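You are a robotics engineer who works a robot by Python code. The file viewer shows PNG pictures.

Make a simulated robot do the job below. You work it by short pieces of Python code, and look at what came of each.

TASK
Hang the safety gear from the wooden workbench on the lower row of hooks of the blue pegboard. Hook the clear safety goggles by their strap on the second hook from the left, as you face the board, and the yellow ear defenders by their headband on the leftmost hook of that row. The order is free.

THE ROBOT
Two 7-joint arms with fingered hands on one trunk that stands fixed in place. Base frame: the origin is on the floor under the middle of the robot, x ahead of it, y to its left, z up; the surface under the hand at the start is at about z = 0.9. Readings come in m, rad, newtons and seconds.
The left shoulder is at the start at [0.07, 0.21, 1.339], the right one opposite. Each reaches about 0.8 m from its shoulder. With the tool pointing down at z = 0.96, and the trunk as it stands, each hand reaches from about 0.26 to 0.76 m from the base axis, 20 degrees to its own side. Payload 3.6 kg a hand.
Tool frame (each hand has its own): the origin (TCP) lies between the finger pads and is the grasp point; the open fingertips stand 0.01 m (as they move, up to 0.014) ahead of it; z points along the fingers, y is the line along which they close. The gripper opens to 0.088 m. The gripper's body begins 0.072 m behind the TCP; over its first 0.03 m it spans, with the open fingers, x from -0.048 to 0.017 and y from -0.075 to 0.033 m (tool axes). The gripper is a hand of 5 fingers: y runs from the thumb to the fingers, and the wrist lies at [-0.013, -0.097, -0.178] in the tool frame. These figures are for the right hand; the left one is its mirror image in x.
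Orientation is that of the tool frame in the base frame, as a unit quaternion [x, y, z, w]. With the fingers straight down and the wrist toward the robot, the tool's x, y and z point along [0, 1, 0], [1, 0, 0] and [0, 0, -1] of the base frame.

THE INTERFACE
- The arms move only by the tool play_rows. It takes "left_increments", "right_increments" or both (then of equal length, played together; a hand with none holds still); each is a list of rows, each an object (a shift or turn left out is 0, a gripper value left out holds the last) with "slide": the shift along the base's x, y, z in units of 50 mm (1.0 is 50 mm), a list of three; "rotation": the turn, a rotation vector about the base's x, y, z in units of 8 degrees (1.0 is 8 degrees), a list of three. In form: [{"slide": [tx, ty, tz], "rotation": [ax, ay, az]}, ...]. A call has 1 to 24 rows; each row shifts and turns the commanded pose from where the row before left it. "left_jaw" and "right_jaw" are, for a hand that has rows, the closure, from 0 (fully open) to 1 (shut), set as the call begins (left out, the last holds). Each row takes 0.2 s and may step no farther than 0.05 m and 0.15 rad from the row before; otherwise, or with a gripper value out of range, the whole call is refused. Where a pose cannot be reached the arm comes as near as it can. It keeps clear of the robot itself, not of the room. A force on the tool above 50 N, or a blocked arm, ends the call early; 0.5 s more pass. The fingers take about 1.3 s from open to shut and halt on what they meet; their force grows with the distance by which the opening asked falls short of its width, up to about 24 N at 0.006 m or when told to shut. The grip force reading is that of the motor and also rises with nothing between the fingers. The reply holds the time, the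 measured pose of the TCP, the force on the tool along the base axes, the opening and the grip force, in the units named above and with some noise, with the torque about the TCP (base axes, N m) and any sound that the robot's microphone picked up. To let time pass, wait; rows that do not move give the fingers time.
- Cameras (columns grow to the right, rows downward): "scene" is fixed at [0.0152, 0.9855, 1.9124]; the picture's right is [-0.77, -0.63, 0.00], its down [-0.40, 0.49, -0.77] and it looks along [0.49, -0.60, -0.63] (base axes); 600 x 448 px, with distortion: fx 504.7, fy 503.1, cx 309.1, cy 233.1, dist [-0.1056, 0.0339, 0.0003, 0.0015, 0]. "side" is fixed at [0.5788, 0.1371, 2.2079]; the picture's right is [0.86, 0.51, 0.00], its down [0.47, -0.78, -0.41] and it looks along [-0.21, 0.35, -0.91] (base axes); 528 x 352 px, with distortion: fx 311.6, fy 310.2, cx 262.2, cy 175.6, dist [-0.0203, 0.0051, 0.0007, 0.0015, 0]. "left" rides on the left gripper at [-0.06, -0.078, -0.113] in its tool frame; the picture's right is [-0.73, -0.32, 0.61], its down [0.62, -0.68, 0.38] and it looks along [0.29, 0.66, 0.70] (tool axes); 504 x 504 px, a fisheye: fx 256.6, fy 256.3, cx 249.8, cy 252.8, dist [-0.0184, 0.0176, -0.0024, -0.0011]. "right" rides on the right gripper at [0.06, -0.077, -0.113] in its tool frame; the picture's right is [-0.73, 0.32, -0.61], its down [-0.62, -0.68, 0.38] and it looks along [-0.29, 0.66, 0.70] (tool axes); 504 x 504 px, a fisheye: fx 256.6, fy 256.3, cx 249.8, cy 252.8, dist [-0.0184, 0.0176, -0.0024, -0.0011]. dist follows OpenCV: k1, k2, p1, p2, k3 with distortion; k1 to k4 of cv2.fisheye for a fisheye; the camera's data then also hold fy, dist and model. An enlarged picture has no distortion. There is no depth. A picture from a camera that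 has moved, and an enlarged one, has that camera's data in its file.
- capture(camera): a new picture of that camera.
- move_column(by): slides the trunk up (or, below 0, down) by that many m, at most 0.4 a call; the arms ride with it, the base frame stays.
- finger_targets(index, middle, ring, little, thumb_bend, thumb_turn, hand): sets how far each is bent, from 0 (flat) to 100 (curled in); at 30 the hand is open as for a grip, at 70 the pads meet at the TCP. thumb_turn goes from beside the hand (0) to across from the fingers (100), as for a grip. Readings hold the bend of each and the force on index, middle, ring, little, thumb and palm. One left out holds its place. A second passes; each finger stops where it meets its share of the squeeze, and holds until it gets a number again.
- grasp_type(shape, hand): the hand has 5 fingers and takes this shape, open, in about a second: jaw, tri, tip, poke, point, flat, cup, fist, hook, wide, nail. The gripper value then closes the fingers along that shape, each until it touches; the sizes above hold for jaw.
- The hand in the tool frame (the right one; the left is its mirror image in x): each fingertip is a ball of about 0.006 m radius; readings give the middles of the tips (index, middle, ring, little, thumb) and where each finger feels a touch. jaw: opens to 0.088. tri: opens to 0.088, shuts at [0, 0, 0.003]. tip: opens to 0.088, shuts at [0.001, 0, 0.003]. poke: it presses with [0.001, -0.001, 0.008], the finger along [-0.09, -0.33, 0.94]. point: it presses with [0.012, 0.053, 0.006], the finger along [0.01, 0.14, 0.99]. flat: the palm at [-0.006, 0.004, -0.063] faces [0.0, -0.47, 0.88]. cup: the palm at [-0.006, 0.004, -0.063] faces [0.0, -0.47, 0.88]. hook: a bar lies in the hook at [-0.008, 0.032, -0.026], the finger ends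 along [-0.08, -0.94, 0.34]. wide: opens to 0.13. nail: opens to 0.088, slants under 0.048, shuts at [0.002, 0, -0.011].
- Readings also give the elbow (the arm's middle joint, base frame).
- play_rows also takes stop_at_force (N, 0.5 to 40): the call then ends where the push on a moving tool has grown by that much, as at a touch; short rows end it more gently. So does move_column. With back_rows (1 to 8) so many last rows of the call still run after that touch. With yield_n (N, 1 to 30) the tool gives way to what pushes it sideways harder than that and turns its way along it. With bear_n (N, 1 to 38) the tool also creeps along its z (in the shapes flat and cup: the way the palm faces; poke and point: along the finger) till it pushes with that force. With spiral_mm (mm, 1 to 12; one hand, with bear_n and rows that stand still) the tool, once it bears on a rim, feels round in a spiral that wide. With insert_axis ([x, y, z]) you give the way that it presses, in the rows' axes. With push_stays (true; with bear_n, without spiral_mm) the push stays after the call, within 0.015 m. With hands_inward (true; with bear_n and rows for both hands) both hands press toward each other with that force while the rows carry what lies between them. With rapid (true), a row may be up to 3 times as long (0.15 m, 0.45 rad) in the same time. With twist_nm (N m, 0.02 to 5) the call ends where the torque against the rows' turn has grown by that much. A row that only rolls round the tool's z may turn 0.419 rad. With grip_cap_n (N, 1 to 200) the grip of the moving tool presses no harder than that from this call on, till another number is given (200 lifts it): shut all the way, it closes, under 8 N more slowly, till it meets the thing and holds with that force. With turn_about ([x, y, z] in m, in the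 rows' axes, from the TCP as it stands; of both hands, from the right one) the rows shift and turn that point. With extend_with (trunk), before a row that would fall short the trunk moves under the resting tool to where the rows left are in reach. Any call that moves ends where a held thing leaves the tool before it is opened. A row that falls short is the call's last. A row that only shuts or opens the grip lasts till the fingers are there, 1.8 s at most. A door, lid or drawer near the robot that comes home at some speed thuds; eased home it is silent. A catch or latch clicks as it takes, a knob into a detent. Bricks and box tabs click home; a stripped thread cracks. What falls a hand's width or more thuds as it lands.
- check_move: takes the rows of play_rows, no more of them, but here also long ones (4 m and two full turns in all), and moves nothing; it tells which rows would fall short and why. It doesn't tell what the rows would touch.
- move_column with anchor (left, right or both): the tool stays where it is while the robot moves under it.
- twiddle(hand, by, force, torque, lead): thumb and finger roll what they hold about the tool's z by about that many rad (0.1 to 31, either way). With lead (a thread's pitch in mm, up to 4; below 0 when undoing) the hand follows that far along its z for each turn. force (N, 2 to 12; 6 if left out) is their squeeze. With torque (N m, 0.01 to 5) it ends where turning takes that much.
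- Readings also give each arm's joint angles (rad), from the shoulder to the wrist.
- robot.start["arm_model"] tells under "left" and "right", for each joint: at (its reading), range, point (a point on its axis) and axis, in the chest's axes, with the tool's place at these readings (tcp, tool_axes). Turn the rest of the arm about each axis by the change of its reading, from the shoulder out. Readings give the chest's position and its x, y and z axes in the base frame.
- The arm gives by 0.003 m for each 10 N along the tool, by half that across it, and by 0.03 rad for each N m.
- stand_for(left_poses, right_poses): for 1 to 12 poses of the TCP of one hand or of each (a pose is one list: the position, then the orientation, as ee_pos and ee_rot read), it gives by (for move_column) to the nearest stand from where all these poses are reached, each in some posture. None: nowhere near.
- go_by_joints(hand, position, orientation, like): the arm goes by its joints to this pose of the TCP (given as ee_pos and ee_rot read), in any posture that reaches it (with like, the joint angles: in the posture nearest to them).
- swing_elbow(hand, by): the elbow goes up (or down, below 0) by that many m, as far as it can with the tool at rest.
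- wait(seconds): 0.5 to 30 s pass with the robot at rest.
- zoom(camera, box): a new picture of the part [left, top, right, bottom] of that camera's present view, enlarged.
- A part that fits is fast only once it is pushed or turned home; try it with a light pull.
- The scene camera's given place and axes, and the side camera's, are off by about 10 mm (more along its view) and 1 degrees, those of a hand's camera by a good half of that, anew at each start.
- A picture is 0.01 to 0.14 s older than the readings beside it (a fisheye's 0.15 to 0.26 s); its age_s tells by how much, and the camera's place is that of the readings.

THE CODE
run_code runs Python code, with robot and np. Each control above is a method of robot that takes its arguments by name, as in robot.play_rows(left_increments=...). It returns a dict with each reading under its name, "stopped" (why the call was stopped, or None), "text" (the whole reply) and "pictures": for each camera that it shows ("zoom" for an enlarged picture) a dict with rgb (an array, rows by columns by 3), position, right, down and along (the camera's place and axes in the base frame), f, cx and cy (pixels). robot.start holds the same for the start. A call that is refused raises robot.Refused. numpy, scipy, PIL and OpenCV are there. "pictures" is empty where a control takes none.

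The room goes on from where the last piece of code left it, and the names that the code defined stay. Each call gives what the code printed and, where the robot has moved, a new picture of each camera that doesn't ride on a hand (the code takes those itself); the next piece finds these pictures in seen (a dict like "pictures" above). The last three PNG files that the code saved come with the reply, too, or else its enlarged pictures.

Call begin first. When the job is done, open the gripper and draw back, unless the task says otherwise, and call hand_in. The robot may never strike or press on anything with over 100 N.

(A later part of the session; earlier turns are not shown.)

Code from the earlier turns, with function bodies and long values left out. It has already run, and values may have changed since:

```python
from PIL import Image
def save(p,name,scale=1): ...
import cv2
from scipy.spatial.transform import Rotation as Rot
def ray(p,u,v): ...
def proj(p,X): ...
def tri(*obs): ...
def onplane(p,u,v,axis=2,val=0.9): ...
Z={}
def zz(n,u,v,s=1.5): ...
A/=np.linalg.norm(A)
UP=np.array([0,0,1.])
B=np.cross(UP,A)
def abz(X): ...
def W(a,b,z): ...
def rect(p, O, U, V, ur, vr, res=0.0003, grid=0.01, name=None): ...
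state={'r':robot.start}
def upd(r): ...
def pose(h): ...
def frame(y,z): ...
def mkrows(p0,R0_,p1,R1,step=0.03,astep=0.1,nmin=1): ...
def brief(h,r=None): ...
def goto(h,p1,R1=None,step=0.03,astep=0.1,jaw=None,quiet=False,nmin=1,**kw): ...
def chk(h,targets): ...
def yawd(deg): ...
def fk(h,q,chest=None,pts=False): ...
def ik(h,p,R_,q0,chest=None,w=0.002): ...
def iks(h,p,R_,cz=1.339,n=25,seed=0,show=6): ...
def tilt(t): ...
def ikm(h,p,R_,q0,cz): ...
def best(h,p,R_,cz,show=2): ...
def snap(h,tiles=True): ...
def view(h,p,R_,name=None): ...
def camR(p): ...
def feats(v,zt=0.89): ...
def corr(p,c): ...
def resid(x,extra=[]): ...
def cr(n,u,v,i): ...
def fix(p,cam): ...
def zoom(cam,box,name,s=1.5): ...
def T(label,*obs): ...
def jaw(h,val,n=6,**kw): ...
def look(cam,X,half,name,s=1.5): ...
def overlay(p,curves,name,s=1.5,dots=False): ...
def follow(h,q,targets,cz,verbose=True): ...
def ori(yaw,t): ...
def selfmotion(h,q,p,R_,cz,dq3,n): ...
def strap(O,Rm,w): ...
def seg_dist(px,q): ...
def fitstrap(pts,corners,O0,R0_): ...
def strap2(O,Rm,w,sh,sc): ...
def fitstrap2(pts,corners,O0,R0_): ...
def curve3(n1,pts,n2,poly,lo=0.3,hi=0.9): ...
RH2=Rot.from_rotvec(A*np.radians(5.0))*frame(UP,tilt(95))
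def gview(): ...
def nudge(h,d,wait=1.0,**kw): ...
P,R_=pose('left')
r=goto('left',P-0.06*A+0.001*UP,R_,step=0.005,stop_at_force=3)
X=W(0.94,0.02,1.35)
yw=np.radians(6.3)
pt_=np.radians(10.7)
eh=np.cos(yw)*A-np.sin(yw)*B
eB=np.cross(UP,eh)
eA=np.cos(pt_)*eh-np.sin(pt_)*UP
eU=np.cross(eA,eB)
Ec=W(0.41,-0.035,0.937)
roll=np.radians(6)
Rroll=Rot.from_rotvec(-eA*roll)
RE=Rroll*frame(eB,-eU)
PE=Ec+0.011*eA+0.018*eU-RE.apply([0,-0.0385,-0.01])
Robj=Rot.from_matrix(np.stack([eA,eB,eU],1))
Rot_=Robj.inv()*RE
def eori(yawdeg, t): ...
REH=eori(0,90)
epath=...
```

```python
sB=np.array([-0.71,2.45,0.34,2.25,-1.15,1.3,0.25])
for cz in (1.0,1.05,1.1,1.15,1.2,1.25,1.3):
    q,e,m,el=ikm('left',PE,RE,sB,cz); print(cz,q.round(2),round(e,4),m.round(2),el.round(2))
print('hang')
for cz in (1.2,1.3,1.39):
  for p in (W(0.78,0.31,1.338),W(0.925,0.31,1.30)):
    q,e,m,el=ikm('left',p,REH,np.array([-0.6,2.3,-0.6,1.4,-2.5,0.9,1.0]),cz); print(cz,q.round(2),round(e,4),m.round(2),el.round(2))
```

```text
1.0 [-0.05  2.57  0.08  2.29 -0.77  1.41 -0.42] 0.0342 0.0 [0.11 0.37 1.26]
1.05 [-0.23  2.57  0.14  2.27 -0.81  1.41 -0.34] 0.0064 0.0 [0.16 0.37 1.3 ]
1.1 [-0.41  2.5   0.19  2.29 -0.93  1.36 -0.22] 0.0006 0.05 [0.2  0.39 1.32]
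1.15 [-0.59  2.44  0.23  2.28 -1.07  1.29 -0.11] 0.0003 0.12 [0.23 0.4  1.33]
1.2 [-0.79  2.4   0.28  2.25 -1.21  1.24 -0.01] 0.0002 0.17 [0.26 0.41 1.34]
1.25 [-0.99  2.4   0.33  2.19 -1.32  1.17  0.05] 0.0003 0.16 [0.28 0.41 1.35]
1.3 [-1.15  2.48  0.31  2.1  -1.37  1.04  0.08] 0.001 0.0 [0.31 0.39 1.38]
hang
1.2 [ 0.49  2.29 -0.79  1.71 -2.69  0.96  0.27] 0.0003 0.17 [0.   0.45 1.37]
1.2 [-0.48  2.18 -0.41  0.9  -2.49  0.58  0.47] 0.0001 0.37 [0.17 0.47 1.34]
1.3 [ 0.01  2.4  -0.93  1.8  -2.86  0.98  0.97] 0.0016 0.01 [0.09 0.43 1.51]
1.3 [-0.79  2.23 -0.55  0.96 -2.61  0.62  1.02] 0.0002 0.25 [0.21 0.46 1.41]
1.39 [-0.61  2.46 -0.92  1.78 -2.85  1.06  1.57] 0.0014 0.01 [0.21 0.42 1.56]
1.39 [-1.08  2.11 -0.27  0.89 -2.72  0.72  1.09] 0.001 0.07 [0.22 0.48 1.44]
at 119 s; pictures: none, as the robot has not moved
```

```python
CZ=1.22; ch=np.array([0.0024,0.0013,CZ])
qa,e,m,el=ikm('left',PE+0.08*UP,RE,sB,CZ); print(qa.round(2),e,m)
PH1=W(0.80,0.30,1.338)
qb,e,m,el=ikm('left',PH1,REH,np.array([0.0,2.3,-0.6,1.6,-2.5,0.9,0.6]),CZ); print(qb.round(2),e,m)
apex_t=RE.inv().apply(Ec+0.138*eA-PE); bot_t=RE.inv().apply(Ec-0.05*eA-PE)
way=[]
for s_ in np.linspace(0,1,7):
    q=qa+(qb-qa)*s_; p,M,pts=fk('left',q,ch,True); way.append((p,Rot.from_matrix(M),q))
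    print('tcp',abz(p).round(3),'z',abz(M[:,2]).round(2),'y',abz(M[:,1]).round(2),'apex',abz(p+M@apex_t).round(2),'elbow',abz(pts[3]).round(2),'wrist',abz(pts[5]).round(2))
```

```text
[-0.55  2.45  0.22  2.29 -1.05  1.31 -0.13] 0.00036173695180482054 0.1079893306599522
[ 0.3   2.3  -0.76  1.66 -2.71  0.94  0.43] 0.00034347575333861007 0.15659658778565122
tcp [4.260e-01 1.000e-03 1.019e+00] z [-0.2  -0.09 -0.98] y [ 0.09  0.99 -0.1 ] apex [ 0.54 -0.05  0.99] elbow [0.44 0.13 1.41] wrist [ 0.44 -0.08  1.2 ]
tcp [0.536 0.01  1.042] z [ 0.17 -0.18 -0.97] y [ 0.07  0.98 -0.18] apex [ 0.66 -0.03  1.06] elbow [0.42 0.16 1.42] wrist [ 0.49 -0.05  1.23]
tcp [0.636 0.04  1.092] z [ 0.49 -0.23 -0.84] y [ 0.08  0.97 -0.22] apex [0.75 0.01 1.16] elbow [0.41 0.19 1.43] wrist [ 0.53 -0.01  1.26]
tcp [0.714 0.091 1.157] z [ 0.74 -0.22 -0.64] y [ 0.1   0.97 -0.22] apex [0.8  0.07 1.25] elbow [0.39 0.22 1.43] wrist [0.56 0.04 1.28]
tcp [0.766 0.156 1.226] z [ 0.9  -0.18 -0.4 ] y [ 0.12  0.98 -0.18] apex [0.82 0.13 1.34] elbow [0.37 0.25 1.43] wrist [0.59 0.09 1.3 ]
tcp [0.794 0.228 1.289] z [ 0.97 -0.14 -0.18] y [ 0.12  0.99 -0.11] apex [0.82 0.2  1.42] elbow [0.36 0.27 1.42] wrist [0.61 0.16 1.32]
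tcp [0.8   0.3   1.338] z [ 0.99 -0.1  -0.  ] y [ 0.1   0.99 -0.  ] apex [0.8  0.26 1.47] elbow [0.34 0.3  1.41] wrist [0.61 0.22 1.33]
at 119 s; pictures: none, as the robot has not moved
```

```python
goto('left',W(0.62,0.06,1.26),frame(UP,tilt(50)),step=0.02,astep=0.08)
cz=state['r']['chest position'][2]; dz=cz-CZ
p2,R2,q2=way[2]
r=upd(robot.go_by_joints(hand='left',position=(p2+dz*UP).tolist(),orientation=R2.as_quat().tolist(),like=q2.tolist())); brief('left'); print(q2.round(2))
```

```text
left t 121.8 stopped None pos [0.4138 0.4849 1.2638] abz [0.635  0.0557 1.2638] 
  y_abz [ 0.58 -0.01  0.81] z_abz [ 0.81 -0.   -0.58] F_abz [ 0.3 -0.1 -0.1] T [ 0.   -0.03 -0.02] gap 0.0672 gf 0.0 ff [0.0, 0.1, 0.0, 0.1, 0.0, 0.1] 
  q [-0.436, 0.885, 0.543, 2.512, -0.279, -1.302, 1.073] elbow [0.0159, 0.4528, 1.1635] chest z 1.3402
  err 0.0161 m 0.079 rad
left t 125.8 stopped None pos [0.4249 0.4748 1.2111] abz [0.6359 0.0407 1.2111] 
  y_abz [ 0.08  0.97 -0.22] z_abz [ 0.49 -0.23 -0.84] F_abz [-0.1 -0.1  0.5] T [0.01 0.   0.02] gap 0.0672 gf 0.2 ff [0.0, 0.0, 0.0, 0.0, 0.0, 0.0] 
  q [-0.253, 2.389, -0.103, 2.087, -1.599, 1.199, 0.054] elbow [0.155, 0.4214, 1.5482] chest z 1.3393
[-0.27  2.4  -0.11  2.08 -1.6   1.18  0.06]
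at 126 s; pictures: scene, side
```

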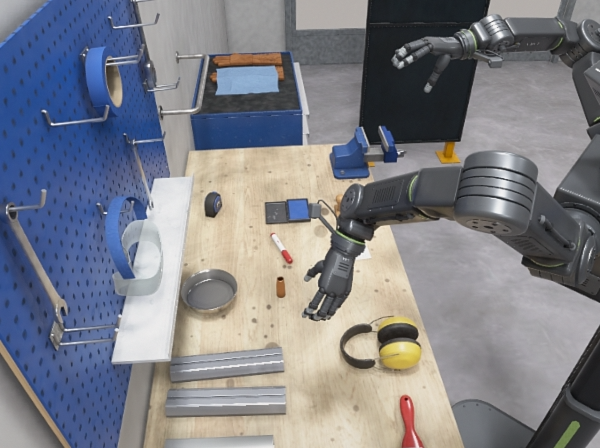

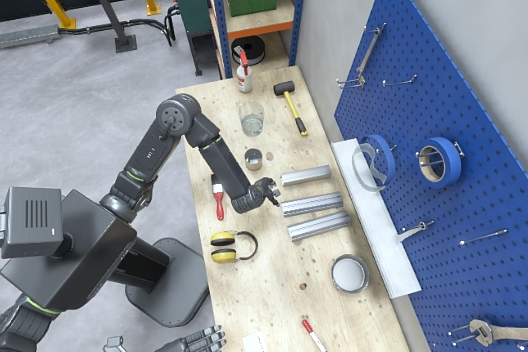

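```python
r=upd(robot.move_column(by=-(state['r']['chest position'][2]-CZ))); brief('left')
zoom('scene',[280,250,440,380],'sc_it3')
print(np.abs(Z['sc_it3']['rgb'][230:420,230:520].astype(float)-Z['sc_it']['rgb'][230:420,230:520]).mean())
wp=[(p,R_) for p,R_,q in way]
chk('left',[wp[1],wp[0],(PE,RE)]+wp+[(W(0.92,0.31,1.338),REH),(W(0.925,0.31,1.30),REH),(W(0.80,0.31,1.30),REH)]);
```

```text
left t 127.8 stopped None pos [0.4251 0.4749 1.0925] abz [0.6361 0.0406 1.0925] 
  y_abz [ 0.08  0.97 -0.22] z_abz [ 0.49 -0.23 -0.84] F_abz [ 0.2  0.4 -0.2] T [0.05 0.02 0.01] gap 0.0672 gf 0.1 ff [0.0, 0.0, 0.0, 0.1, 0.0, 0.1] 
  q [-0.25, 2.386, -0.099, 2.089, -1.599, 1.206, 0.052] elbow [0.1516, 0.4245, 1.4293] chest z 1.2195
12.396273442226255
every row is in reach
left fingertips at the last pose, as now bent (base frame): [[0.332, 0.815, 1.305], [0.331, 0.814, 1.29], [0.329, 0.812, 1.277], [0.319, 0.806, 1.264], [0.38, 0.752, 1.3]]
at 128 s; pictures: scene, side, sc_it3.png
```

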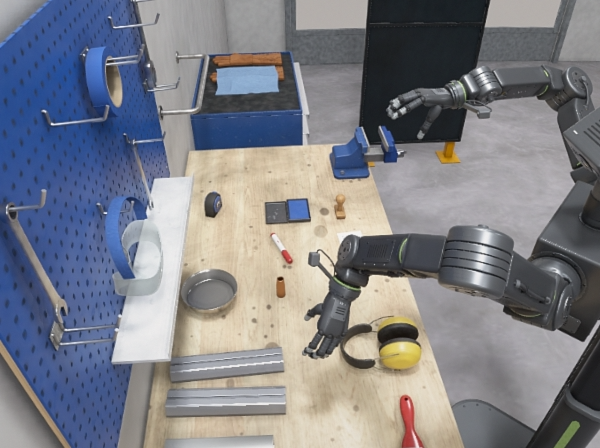

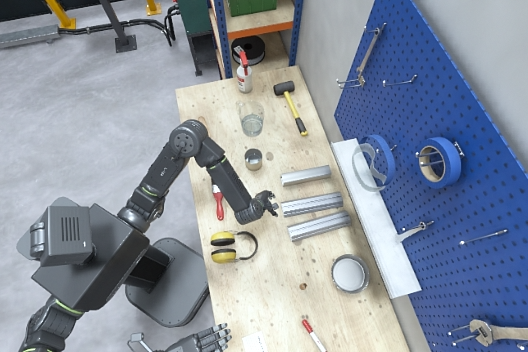

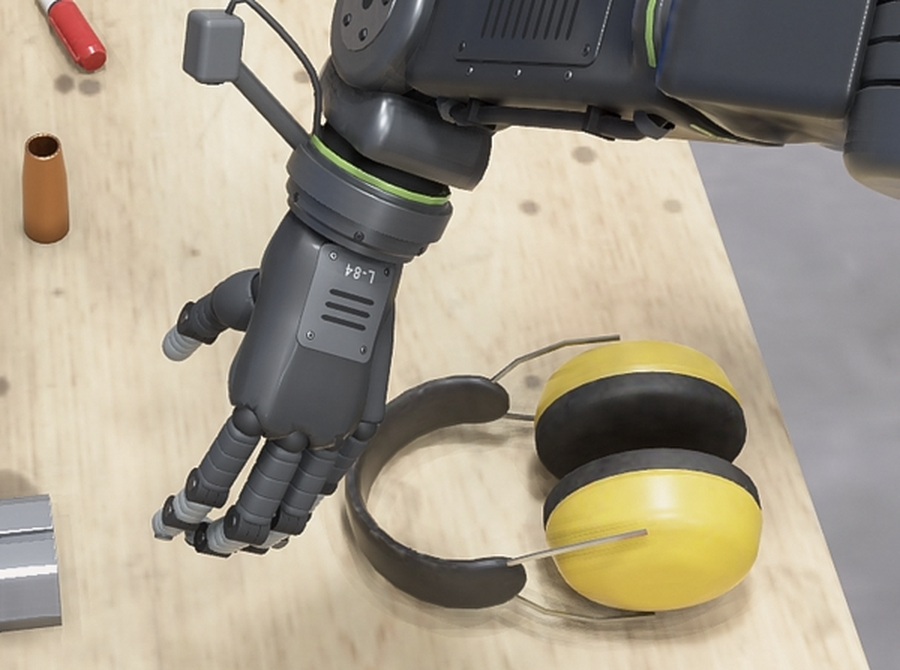

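```python
goto('left',wp[1][0],wp[1][1],step=0.02,astep=0.06,jaw=0.3,quiet=True,grip_cap_n=200)
goto('left',PE+0.08*eU,RE,step=0.015,astep=0.06,quiet=True)
goto('left',PE+0.056*eU,RE,step=0.006); r=upd(robot.wait(seconds=1.0)); print(r['left_fingertips'])
def eview():
    X=Ec+0.02*UP
    look('scene',X,50,'sc_e'); look('left',X,120,'l_e'); look('side',X,40,'sd_e')
eview()
```

```text
left t 133.5 stopped None pos [0.3108 0.3065 0.9963] abz [4.365e-01 7.000e-04 9.963e-01] 
  y_abz [ 0.09  0.99 -0.1 ] z_abz [-0.2  -0.08 -0.98] F_abz [ 0.6 -0.2  0. ] T [ 0.   -0.04  0.02] gap 0.0626 gf 0.0 ff [0.0, 0.0, 0.0, 0.0, 0.0, 0.0] 
  q [-0.642, 2.417, 0.234, 2.251, -1.114, 1.292, -0.112] elbow [0.2327, 0.4082, 1.3913] chest z 1.2197
  err 0.0026 m 0.005 rad
[[-0.0046, 0.0367, 0.0039], [0.01, 0.0365, 0.0031], [0.0233, 0.0365, 0.0001], [0.0357, 0.0399, -0.012], [-0.0007, -0.037, 0.0036]]
at 135 s; pictures: scene, side, sc_e.png, l_e.png, sd_e.png
```

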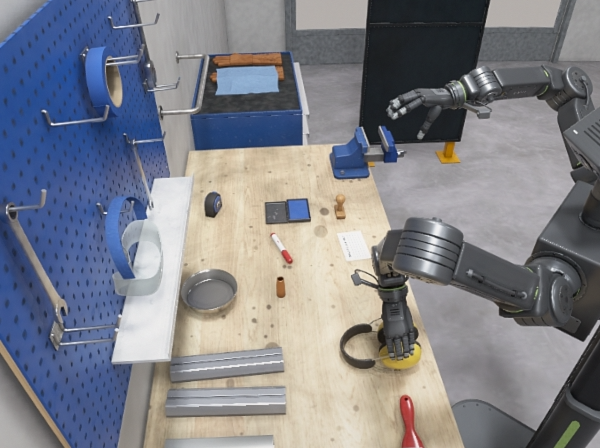

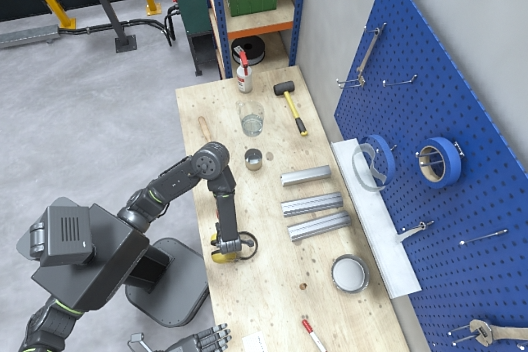

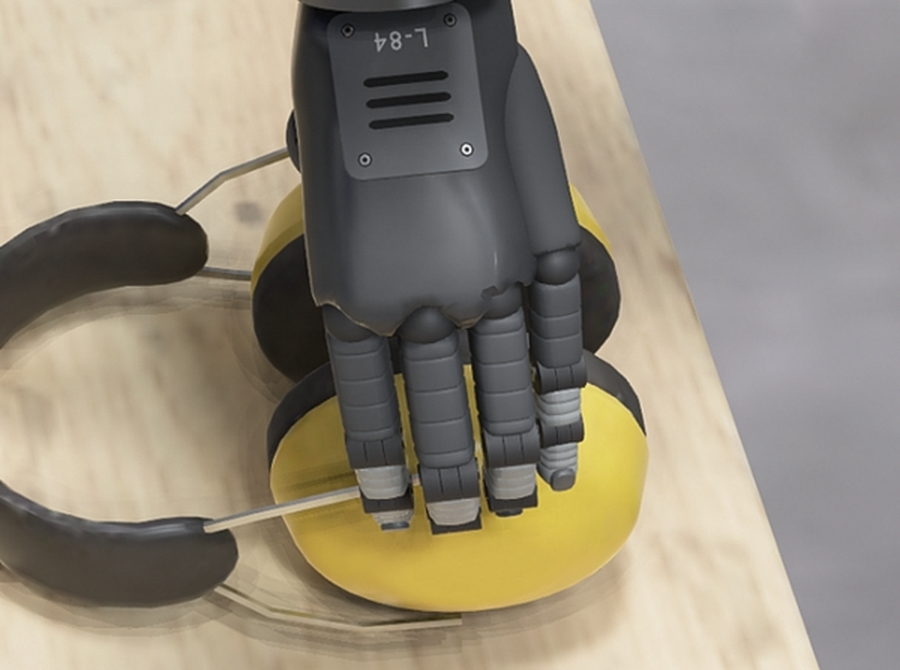

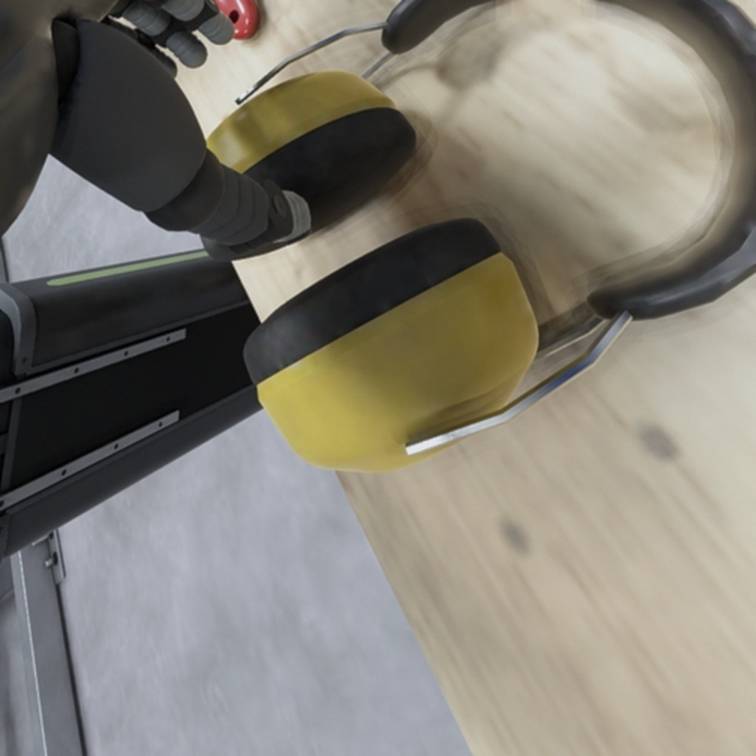

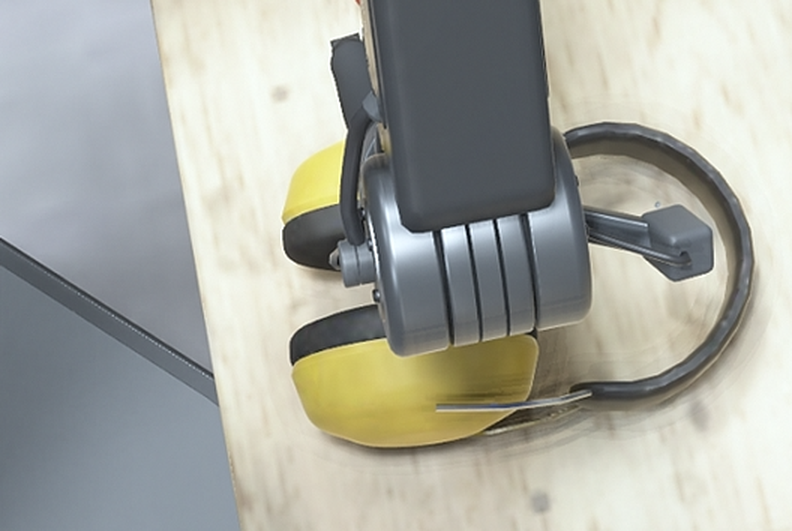

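```python
P,R_=pose('left'); th=P+R_.apply(state['r']['left_fingertips'][4])
wl=W(0.4247,0.019,0.9711); wr=W(0.4125,-0.092,0.9712)
print('thumb in object frame',Robj.inv().apply(th-Ec),'wires',Robj.inv().apply(wl-Ec),Robj.inv().apply(wr-Ec))
print('fingers',[Robj.inv().apply(P+R_.apply(f)-Ec).round(4) for f in state['r']['left_fingertips'][:4]])
tt=np.linspace(0,2*np.pi,40)[:,None]
ell=lambda b_,sa,su: Ec+b_*eB+sa*np.cos(tt)*eA+su*np.sin(tt)*eU
overlay(Z['l_e'],[[wl],[wr],np.array([th-k*0.01*eU for k in range(6)]),ell(0.0265,0.048,0.036),ell(-0.0265,0.048,0.036)],'a.png',dots=True);
```

```text
thumb in object frame [0.01185279 0.00120018 0.0627819 ] wires [0.00220332 0.05528699 0.03511972] [ 0.002238   -0.05638144  0.03522804]
fingers [array([0.0158, 0.0745, 0.0547]), array([0.0012, 0.0743, 0.0556]), array([-0.0121,  0.0747,  0.0586]), array([-0.0245,  0.0793,  0.0704])]
at 135 s; pictures: a.png
```

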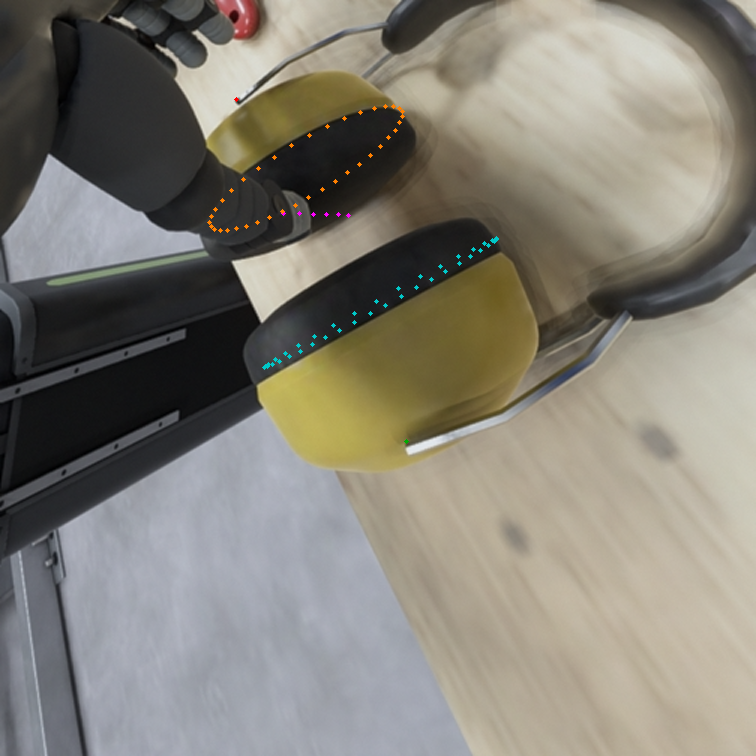

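```python
PE2=PE-0.001*eB
r=goto('left',PE2+0.028*eU,RE,step=0.004,stop_at_force=3); print(r.get('left_touch'))
P,R_=pose('left'); print('thumb',Robj.inv().apply(P+R_.apply(r['left_fingertips'][4])-Ec))
if not r['stopped']:
    r=goto('left',PE2,RE,step=0.003,stop_at_force=3); print(r.get('left_touch'))
r=upd(robot.wait(seconds=1.0)); P,R_=pose('left'); print('thumb',Robj.inv().apply(P+R_.apply(r['left_fingertips'][4])-Ec),r['left_mean force'],r['left_finger forces'],r.get('left_touch'))
eview()
```

```text
left t 136.6 stopped None pos [0.3085 0.2983 0.9643] abz [ 0.4291 -0.0036  0.9643] 
  y_abz [ 0.09  0.99 -0.1 ] z_abz [-0.19 -0.08 -0.98] F_abz [0.1 0.  0.8] T [0.01 0.01 0.01] gap 0.0627 gf 0.1 ff [0.0, 0.1, 0.0, 0.0, 0.0, 0.0] 
  q [-0.756, 2.45, 0.251, 2.25, -1.168, 1.208, -0.042] elbow [0.2549, 0.3977, 1.3757] chest z 1.2197
  err 0.0038 m 0.006 rad
None
thumb [ 0.01083557 -0.00383886  0.0298242 ]
left t 138.9 stopped None pos [0.3053 0.2988 0.9394] abz [ 0.4272 -0.001   0.9394] 
  y_abz [ 0.09  0.99 -0.1 ] z_abz [-0.19 -0.08 -0.98] F_abz [-0.8 -0.1  0.3] T [-0.02  0.01  0.03] gap 0.0627 gf 0.0 ff [0.0, 0.0, 0.0, 0.0, 0.0, 0.0] 
  q [-0.857, 2.416, 0.284, 2.241, -1.251, 1.196, 0.016] elbow [0.2668, 0.4061, 1.3509] chest z 1.2198
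  err 0.0019 m 0.002 rad
None
thumb [ 0.0133691  -0.00104266  0.00486261] [0.15, -0.17, -0.16] [0.0, 0.0, 0.0, 0.0, 0.0, 0.0] None
at 140 s; pictures: scene, side, sc_e.png, l_e.png, sd_e.png
```

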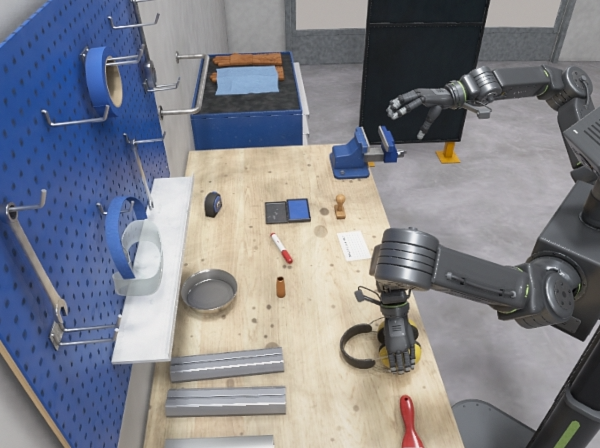

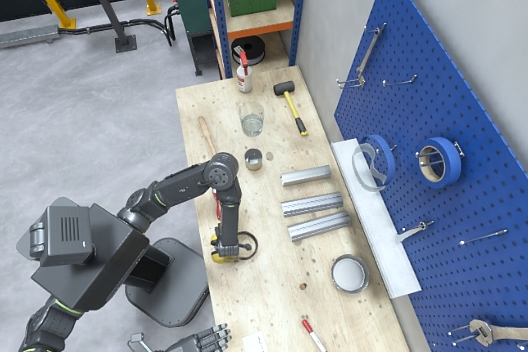

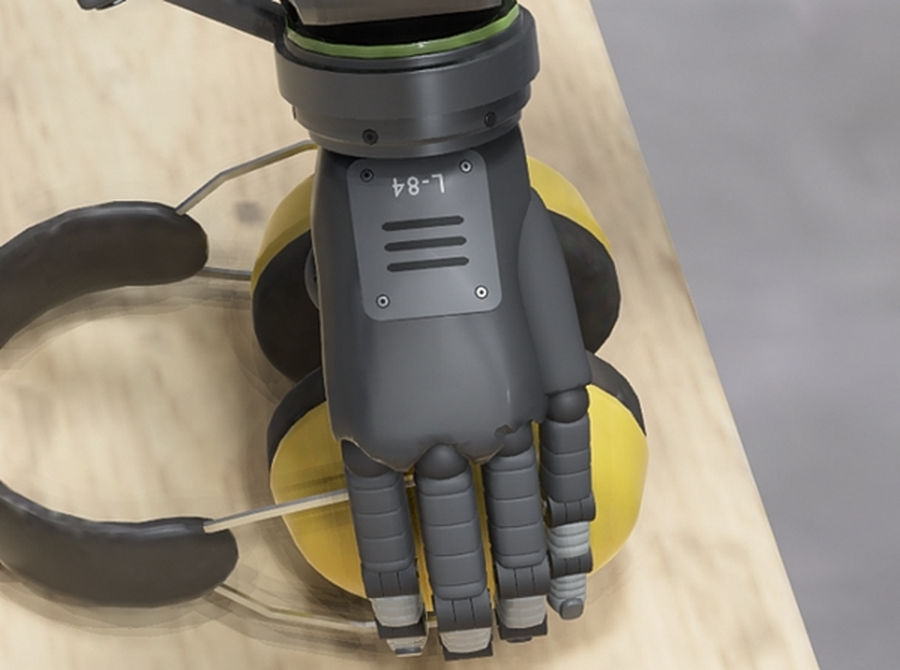

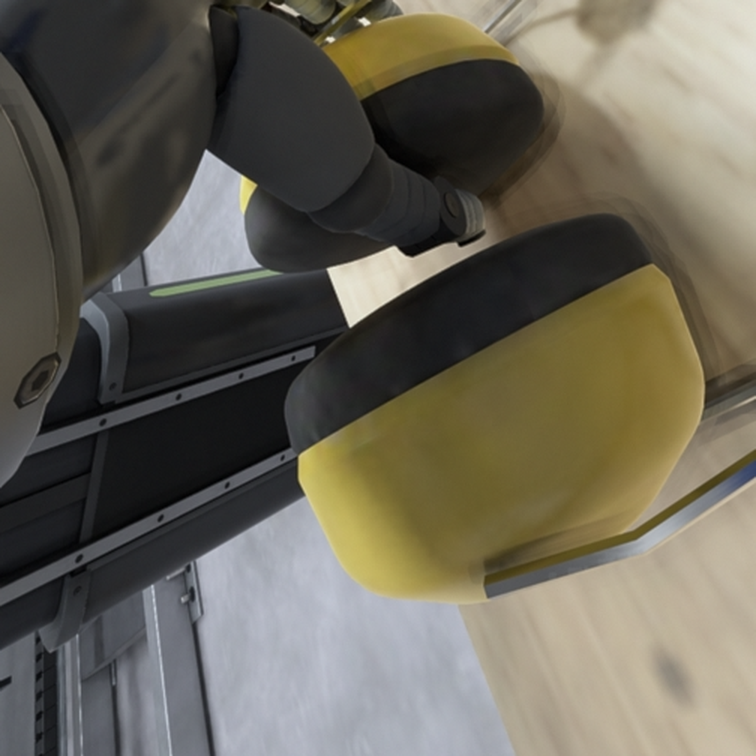

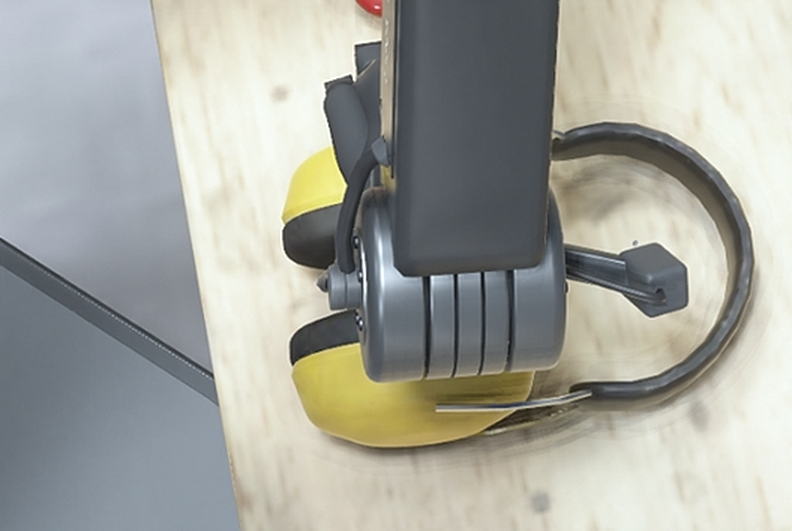

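```python
r=jaw('left',1.0,n=10,grip_cap_n=7); brief('left'); print(r['left_fingertips'],r.get('left_touch'),r.get('left_mean force'))
r=jaw('left',1.0,n=12,grip_cap_n=20); brief('left'); print(r['left_fingertips'],r.get('left_touch'),r.get('left_mean force'))
eview()
```

```text
left t 142.7 stopped None pos [0.3036 0.301  0.94  ] abz [0.4275 0.0018 0.94  ] 
  y_abz [ 0.09  0.99 -0.1 ] z_abz [-0.19 -0.08 -0.98] F_abz [-0.3  0.3  0. ] T [ 0.08 -0.01 -0.01] gap 0.0448 gf 6.9 ff [3.6, 2.1, 1.1, 0.7, 7.4, 0.0] 
  q [-0.859, 2.416, 0.283, 2.239, -1.251, 1.196, 0.017] elbow [0.2668, 0.4061, 1.3509] chest z 1.2198
[[-0.0048, 0.0271, 0.0029], [0.0092, 0.0269, 0.0029], [0.0227, 0.0256, 0.0001], [0.0355, 0.0232, -0.0101], [-0.0005, -0.0332, 0.0026]] [[-0.0054, 0.0228, 0.0033], [0.0092, 0.0219, 0.0039], [0.0229, 0.0211, 0.0003], [0.0343, 0.0202, -0.0089], [-0.0006, -0.0285, 0.0022]] [-0.09, -0.06, 0.0]
left t 145.3 stopped None pos [0.3036 0.3009 0.9401] abz [0.4274 0.0017 0.9401] 
  y_abz [ 0.09  0.99 -0.1 ] z_abz [-0.19 -0.08 -0.98] F_abz [ 0.4 -0.1 -0.1] T [ 0.05  0.01 -0.02] gap 0.0412 gf 20.3 ff [10.9, 6.2, 3.4, 1.6, 21.9, 0.1] 
  q [-0.859, 2.416, 0.283, 2.239, -1.251, 1.196, 0.017] elbow [0.2668, 0.4061, 1.3509] chest z 1.2198
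[[-0.0044, 0.0258, 0.0028], [0.0093, 0.0258, 0.003], [0.0235, 0.0256, -0.0006], [0.0368, 0.0218, -0.0097], [-0.0012, -0.0317, 0.003]] [[-0.0037, 0.0227, 0.0026], [0.0091, 0.0233, 0.0043], [0.0231, 0.0204, 0.0007], [0.0337, 0.0185, -0.0084], [-0.0013, -0.0282, 0.0017]] [-0.01, -0.25, -0.02]
at 145 s; pictures: scene, side, sc_e.png, l_e.png, sd_e.png
```

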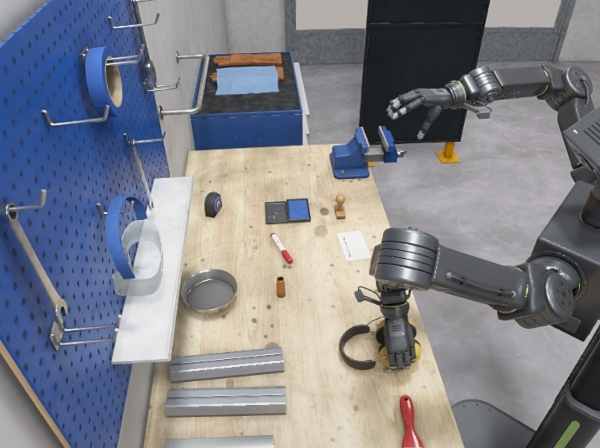

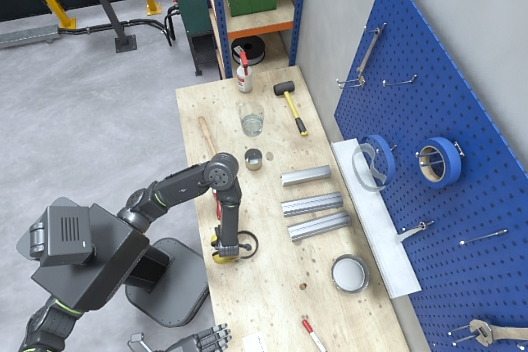

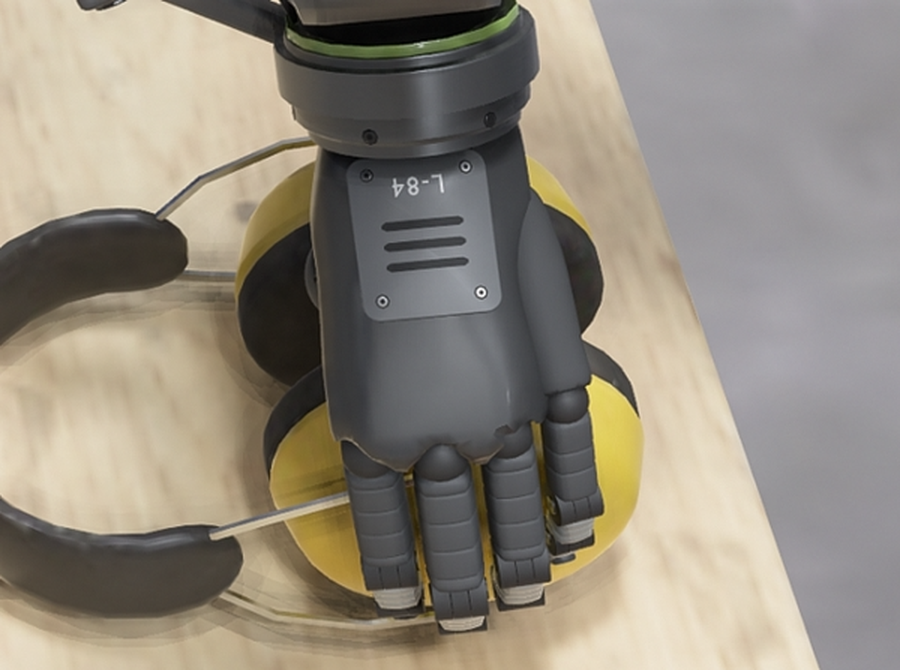

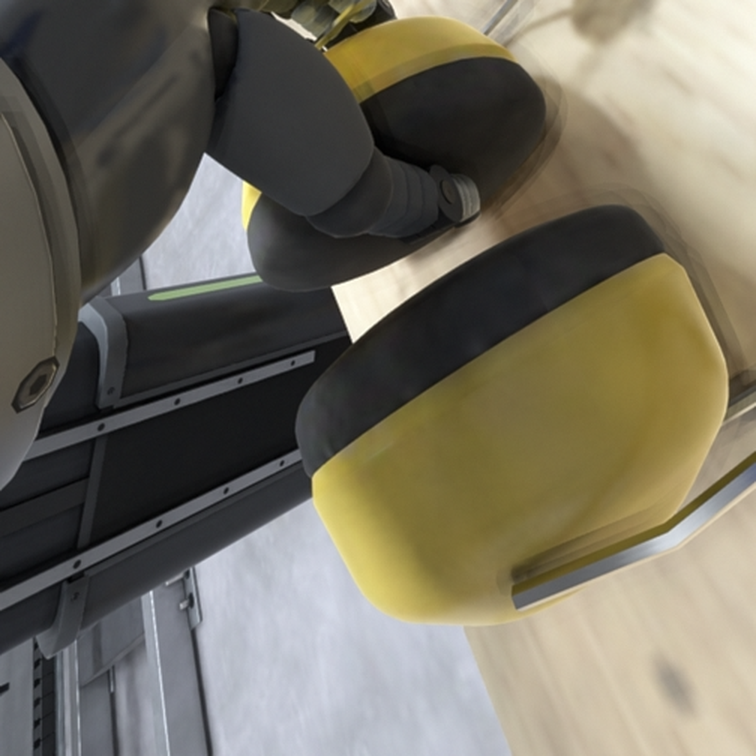

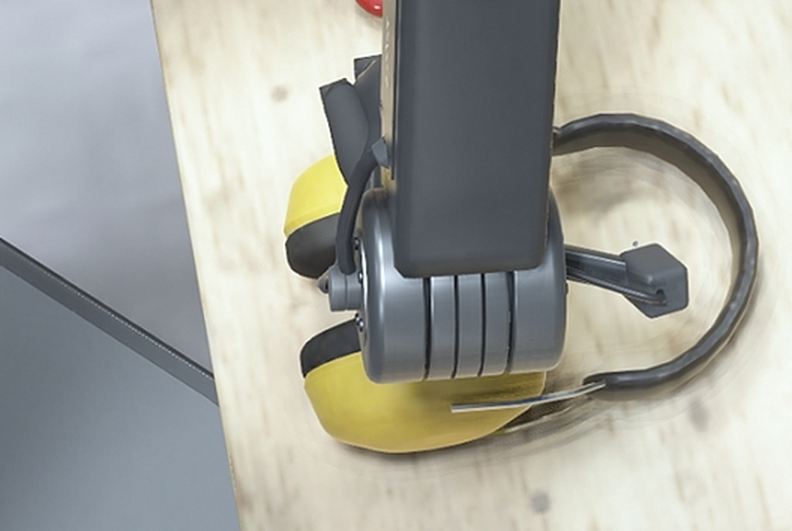

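```python
P,R_=pose('left')
r=goto('left',P+0.03*UP,R_,step=0.005); r=upd(robot.wait(seconds=1.5)); print(r['left_fingertips'],r.get('left_touch'),r['left_mean force'],r['left_torque'])
eview()
```

```text
left t 147.2 stopped None pos [0.3033 0.3002 0.9695] abz [0.4267 0.0014 0.9695] 
  y_abz [ 0.09  0.99 -0.1 ] z_abz [-0.19 -0.08 -0.98] F_abz [-0.1 -0.1 -2.3] T [ 0.11  0.   -0.02] gap 0.0411 gf 20.0 ff [10.7, 6.5, 3.7, 1.8, 22.5, 0.0] 
  q [-0.75, 2.395, 0.279, 2.271, -1.196, 1.264, -0.016] elbow [0.2501, 0.4128, 1.3722] chest z 1.2198
  err 0.0010 m 0.003 rad
[[-0.0044, 0.0258, 0.0028], [0.0103, 0.0265, 0.0043], [0.0235, 0.0256, -0.0006], [0.0354, 0.0233, -0.0097], [0.0001, -0.0318, 0.0019]] [[-0.0041, 0.0231, 0.0036], [0.0086, 0.0226, 0.0042], [0.024, 0.0212, 0.001], [0.035, 0.0199, -0.0081], [0.0002, -0.0275, 0.0019]] [-0.08, -0.22, -2.15] [0.07, 0.06, 0.03]
at 149 s; pictures: scene, side, sc_e.png, l_e.png, sd_e.png
```

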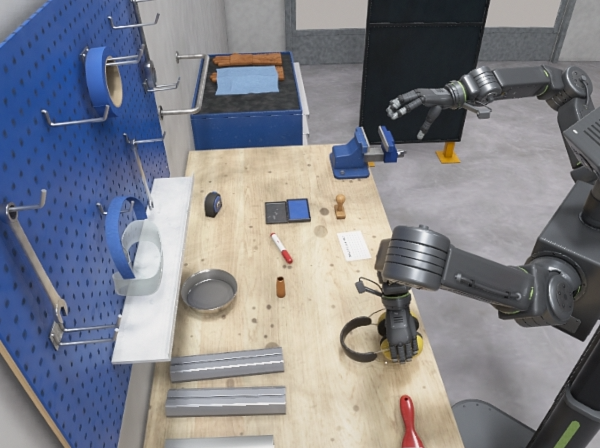

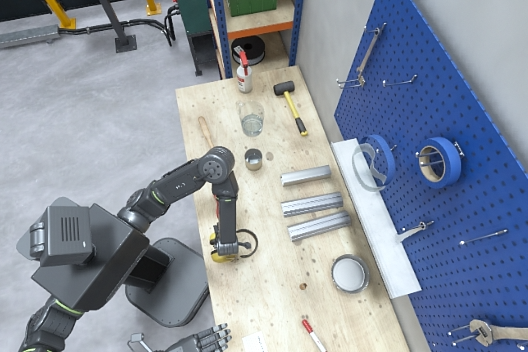

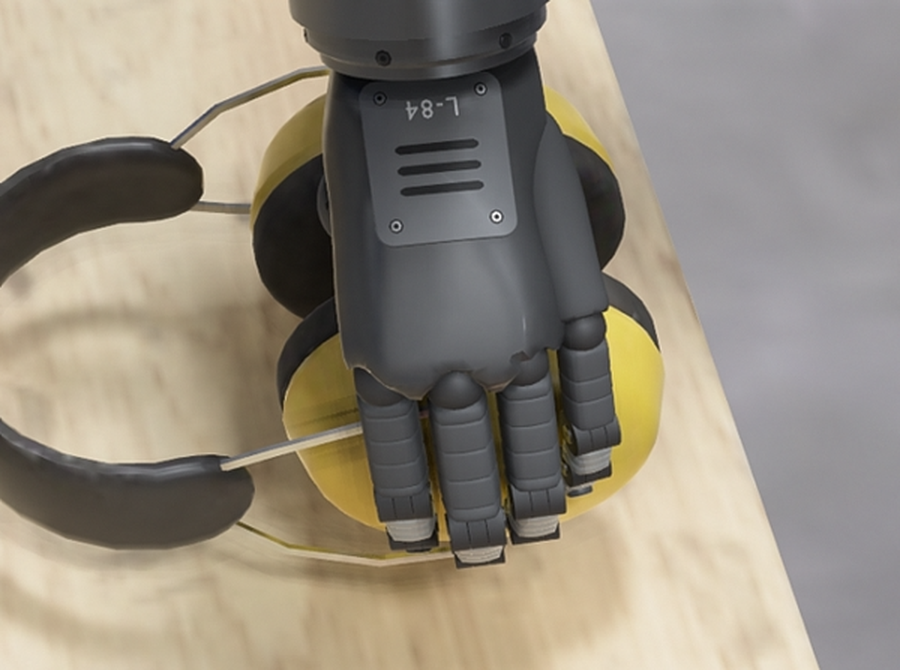

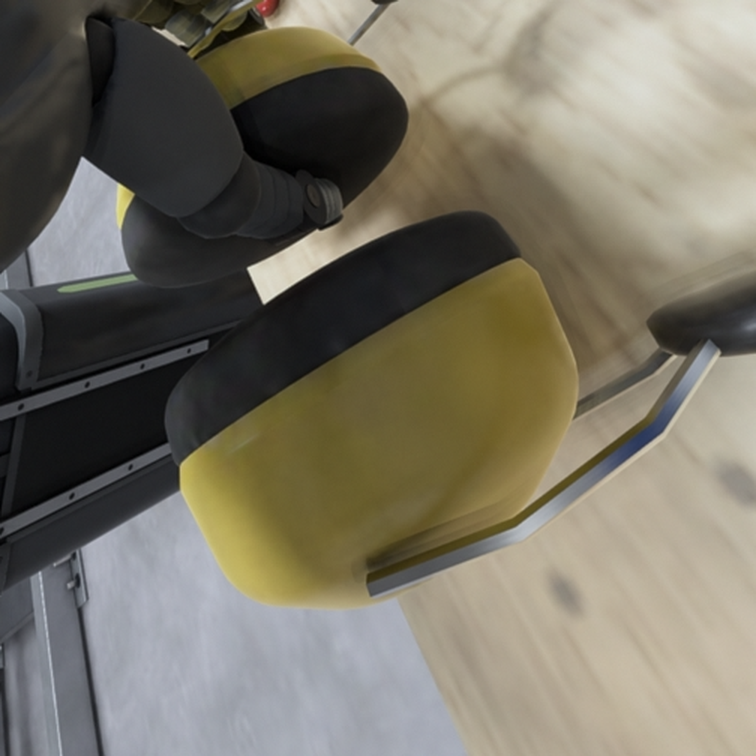

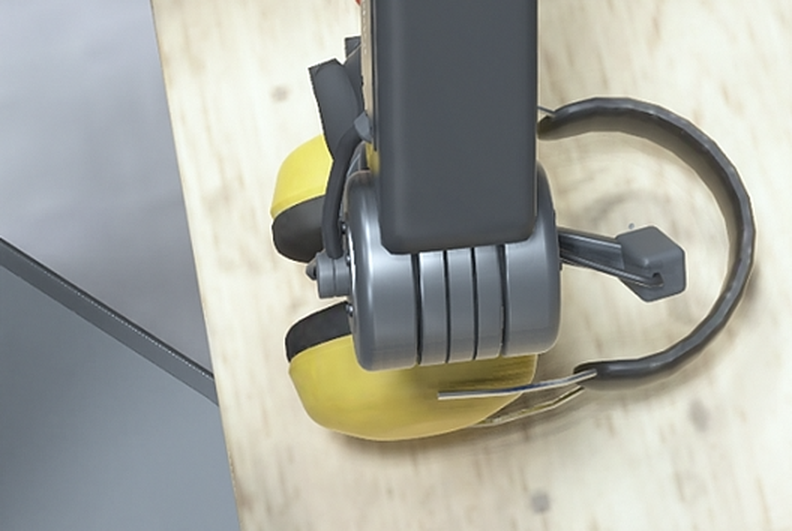

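```python
ims=[]
def handpic(): 
    p=robot.zoom(camera='left',box=[190,200,470,480])['pictures']['zoom']; ims.append(cv2.resize(p['rgb'].astype(np.uint8),(336,336))); 
handpic()
for i,(p,R_) in enumerate(wp):
    r=goto('left',p,R_,step=0.012,astep=0.04,quiet=True)
    print(i,abz(pose('left')[0]),r['left_finger forces'],r['left_joint angles'])
    if i in (2,4,6): handpic()
    if r['stopped']: break
Image.fromarray(np.hstack(ims)).save('a.png')
r=upd(robot.wait(seconds=1.0)); brief('left'); print(r['left_mean force'])
X=W(0.80,0.265,1.39)
look('scene',X,100,'sc_e'); look('side',X,45,'sd_e');
```

```text
0 [0.4263 0.0021 1.0193] [9.9, 7.0, 3.4, 2.1, 22.8, 0.0] [-0.559, 2.414, 0.244, 2.295, -1.063, 1.335, -0.11]
1 [0.5341 0.0089 1.0426] [10.0, 7.0, 3.2, 1.9, 22.3, 0.1] [-0.412, 2.389, 0.084, 2.194, -1.339, 1.278, -0.014]
2 [0.6362 0.04   1.0899] [10.2, 7.0, 3.3, 1.6, 21.5, 0.0] [-0.255, 2.363, -0.096, 2.094, -1.63, 1.211, 0.07]
3 [0.7155 0.0913 1.158 ] [11.6, 6.5, 3.3, 1.3, 21.2, 0.0] [-0.101, 2.346, -0.262, 1.986, -1.892, 1.155, 0.147]
4 [0.7647 0.156  1.2261] [10.8, 6.6, 4.0, 1.8, 21.7, 0.0] [0.051, 2.32, -0.421, 1.89, -2.164, 1.11, 0.225]
5 [0.7932 0.2291 1.2889] [10.7, 6.4, 3.9, 1.8, 21.5, 0.1] [0.192, 2.307, -0.6, 1.782, -2.442, 1.025, 0.312]
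6 [0.8003 0.299  1.3367] [10.8, 6.2, 3.4, 1.4, 20.9, 0.0] [0.325, 2.292, -0.764, 1.676, -2.71, 0.949, 0.415]
left t 166.7 stopped None pos [0.3613 0.774  1.3366] abz [0.8003 0.2986 1.3366] 
  y_abz [ 0.11  0.99 -0.  ] z_abz [ 0.99 -0.11 -0.  ] F_abz [-0.1  0.7 -2.3] T [ 0.09  0.05 -0.03] gap 0.0408 gf 19.9 ff [10.9, 6.3, 3.4, 1.4, 20.8, 0.0] 
  q [0.325, 2.292, -0.764, 1.676, -2.712, 0.949, 0.415] elbow [0.0312, 0.4534, 1.4052] chest z 1.221
[0.19, -0.17, -2.19]
at 167 s; pictures: scene, side, a.png, sc_e.png, sd_e.png
```

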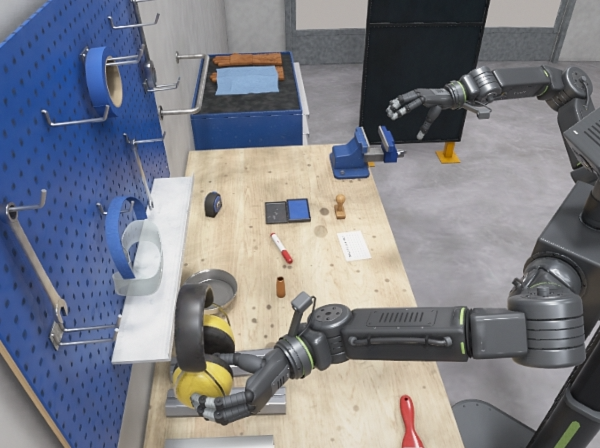

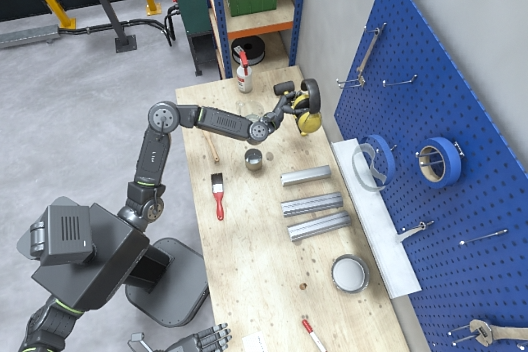

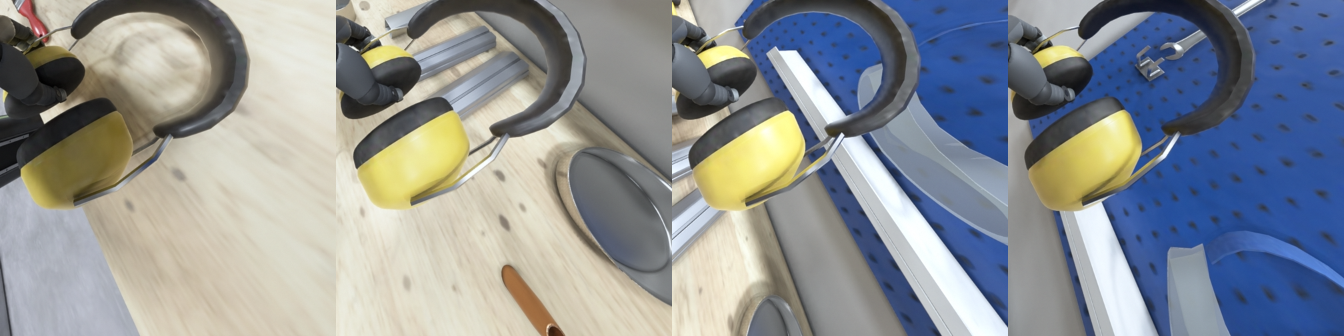

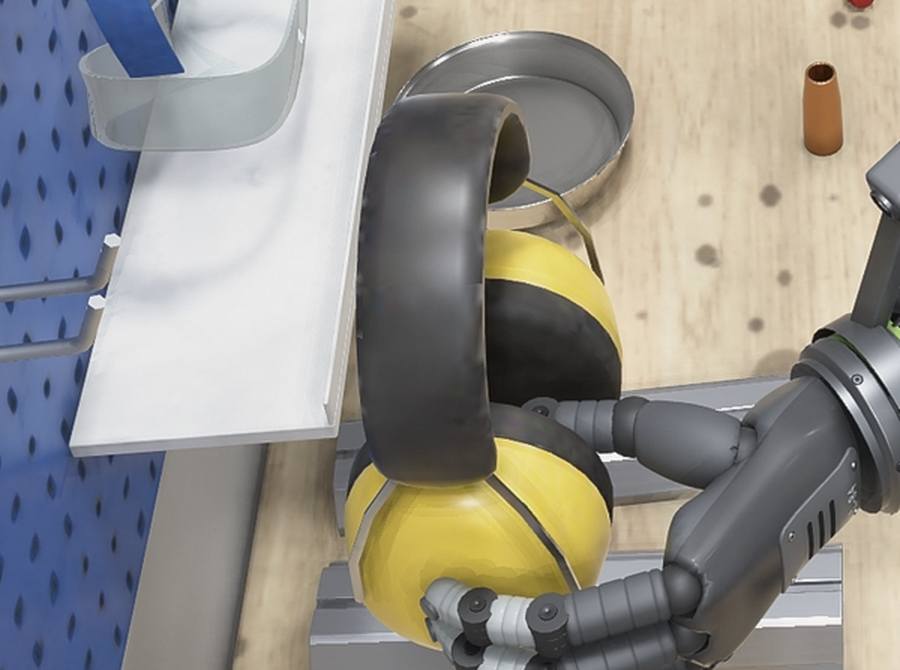

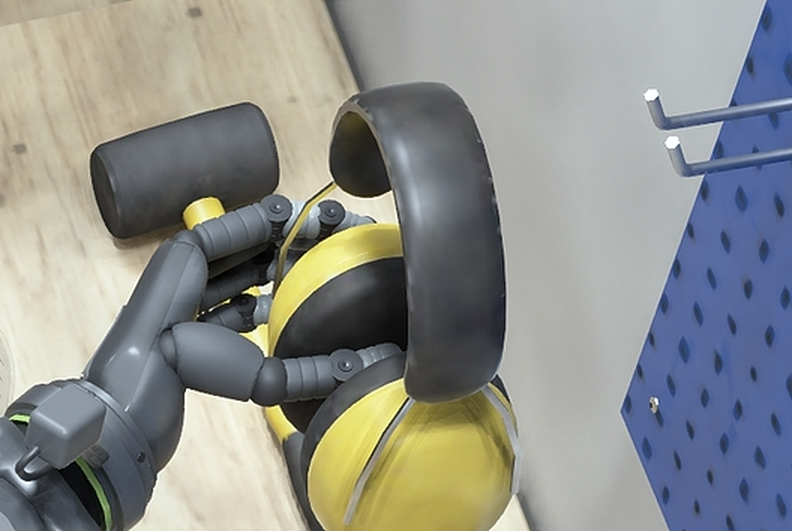

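```python
zoom('left',[215,190,415,430],'l_e'); look('right',X,42,'r_e');
T('L front junction',zz('sc_e',488,479),zz('sd_e',335,184)); T('R front junction',zz('sc_e',524,181),zz('sd_e',412,399));
```

```text
L front junction [0.3423 0.7775 1.3845] abz [0.7892 0.3144 1.3845] [0.0001, 0.0001]
R front junction [0.4127 0.6995 1.3929] abz [0.7847 0.2095 1.3929] [0.0007, 0.0007]
at 167 s; pictures: l_e.png, r_e.png
```

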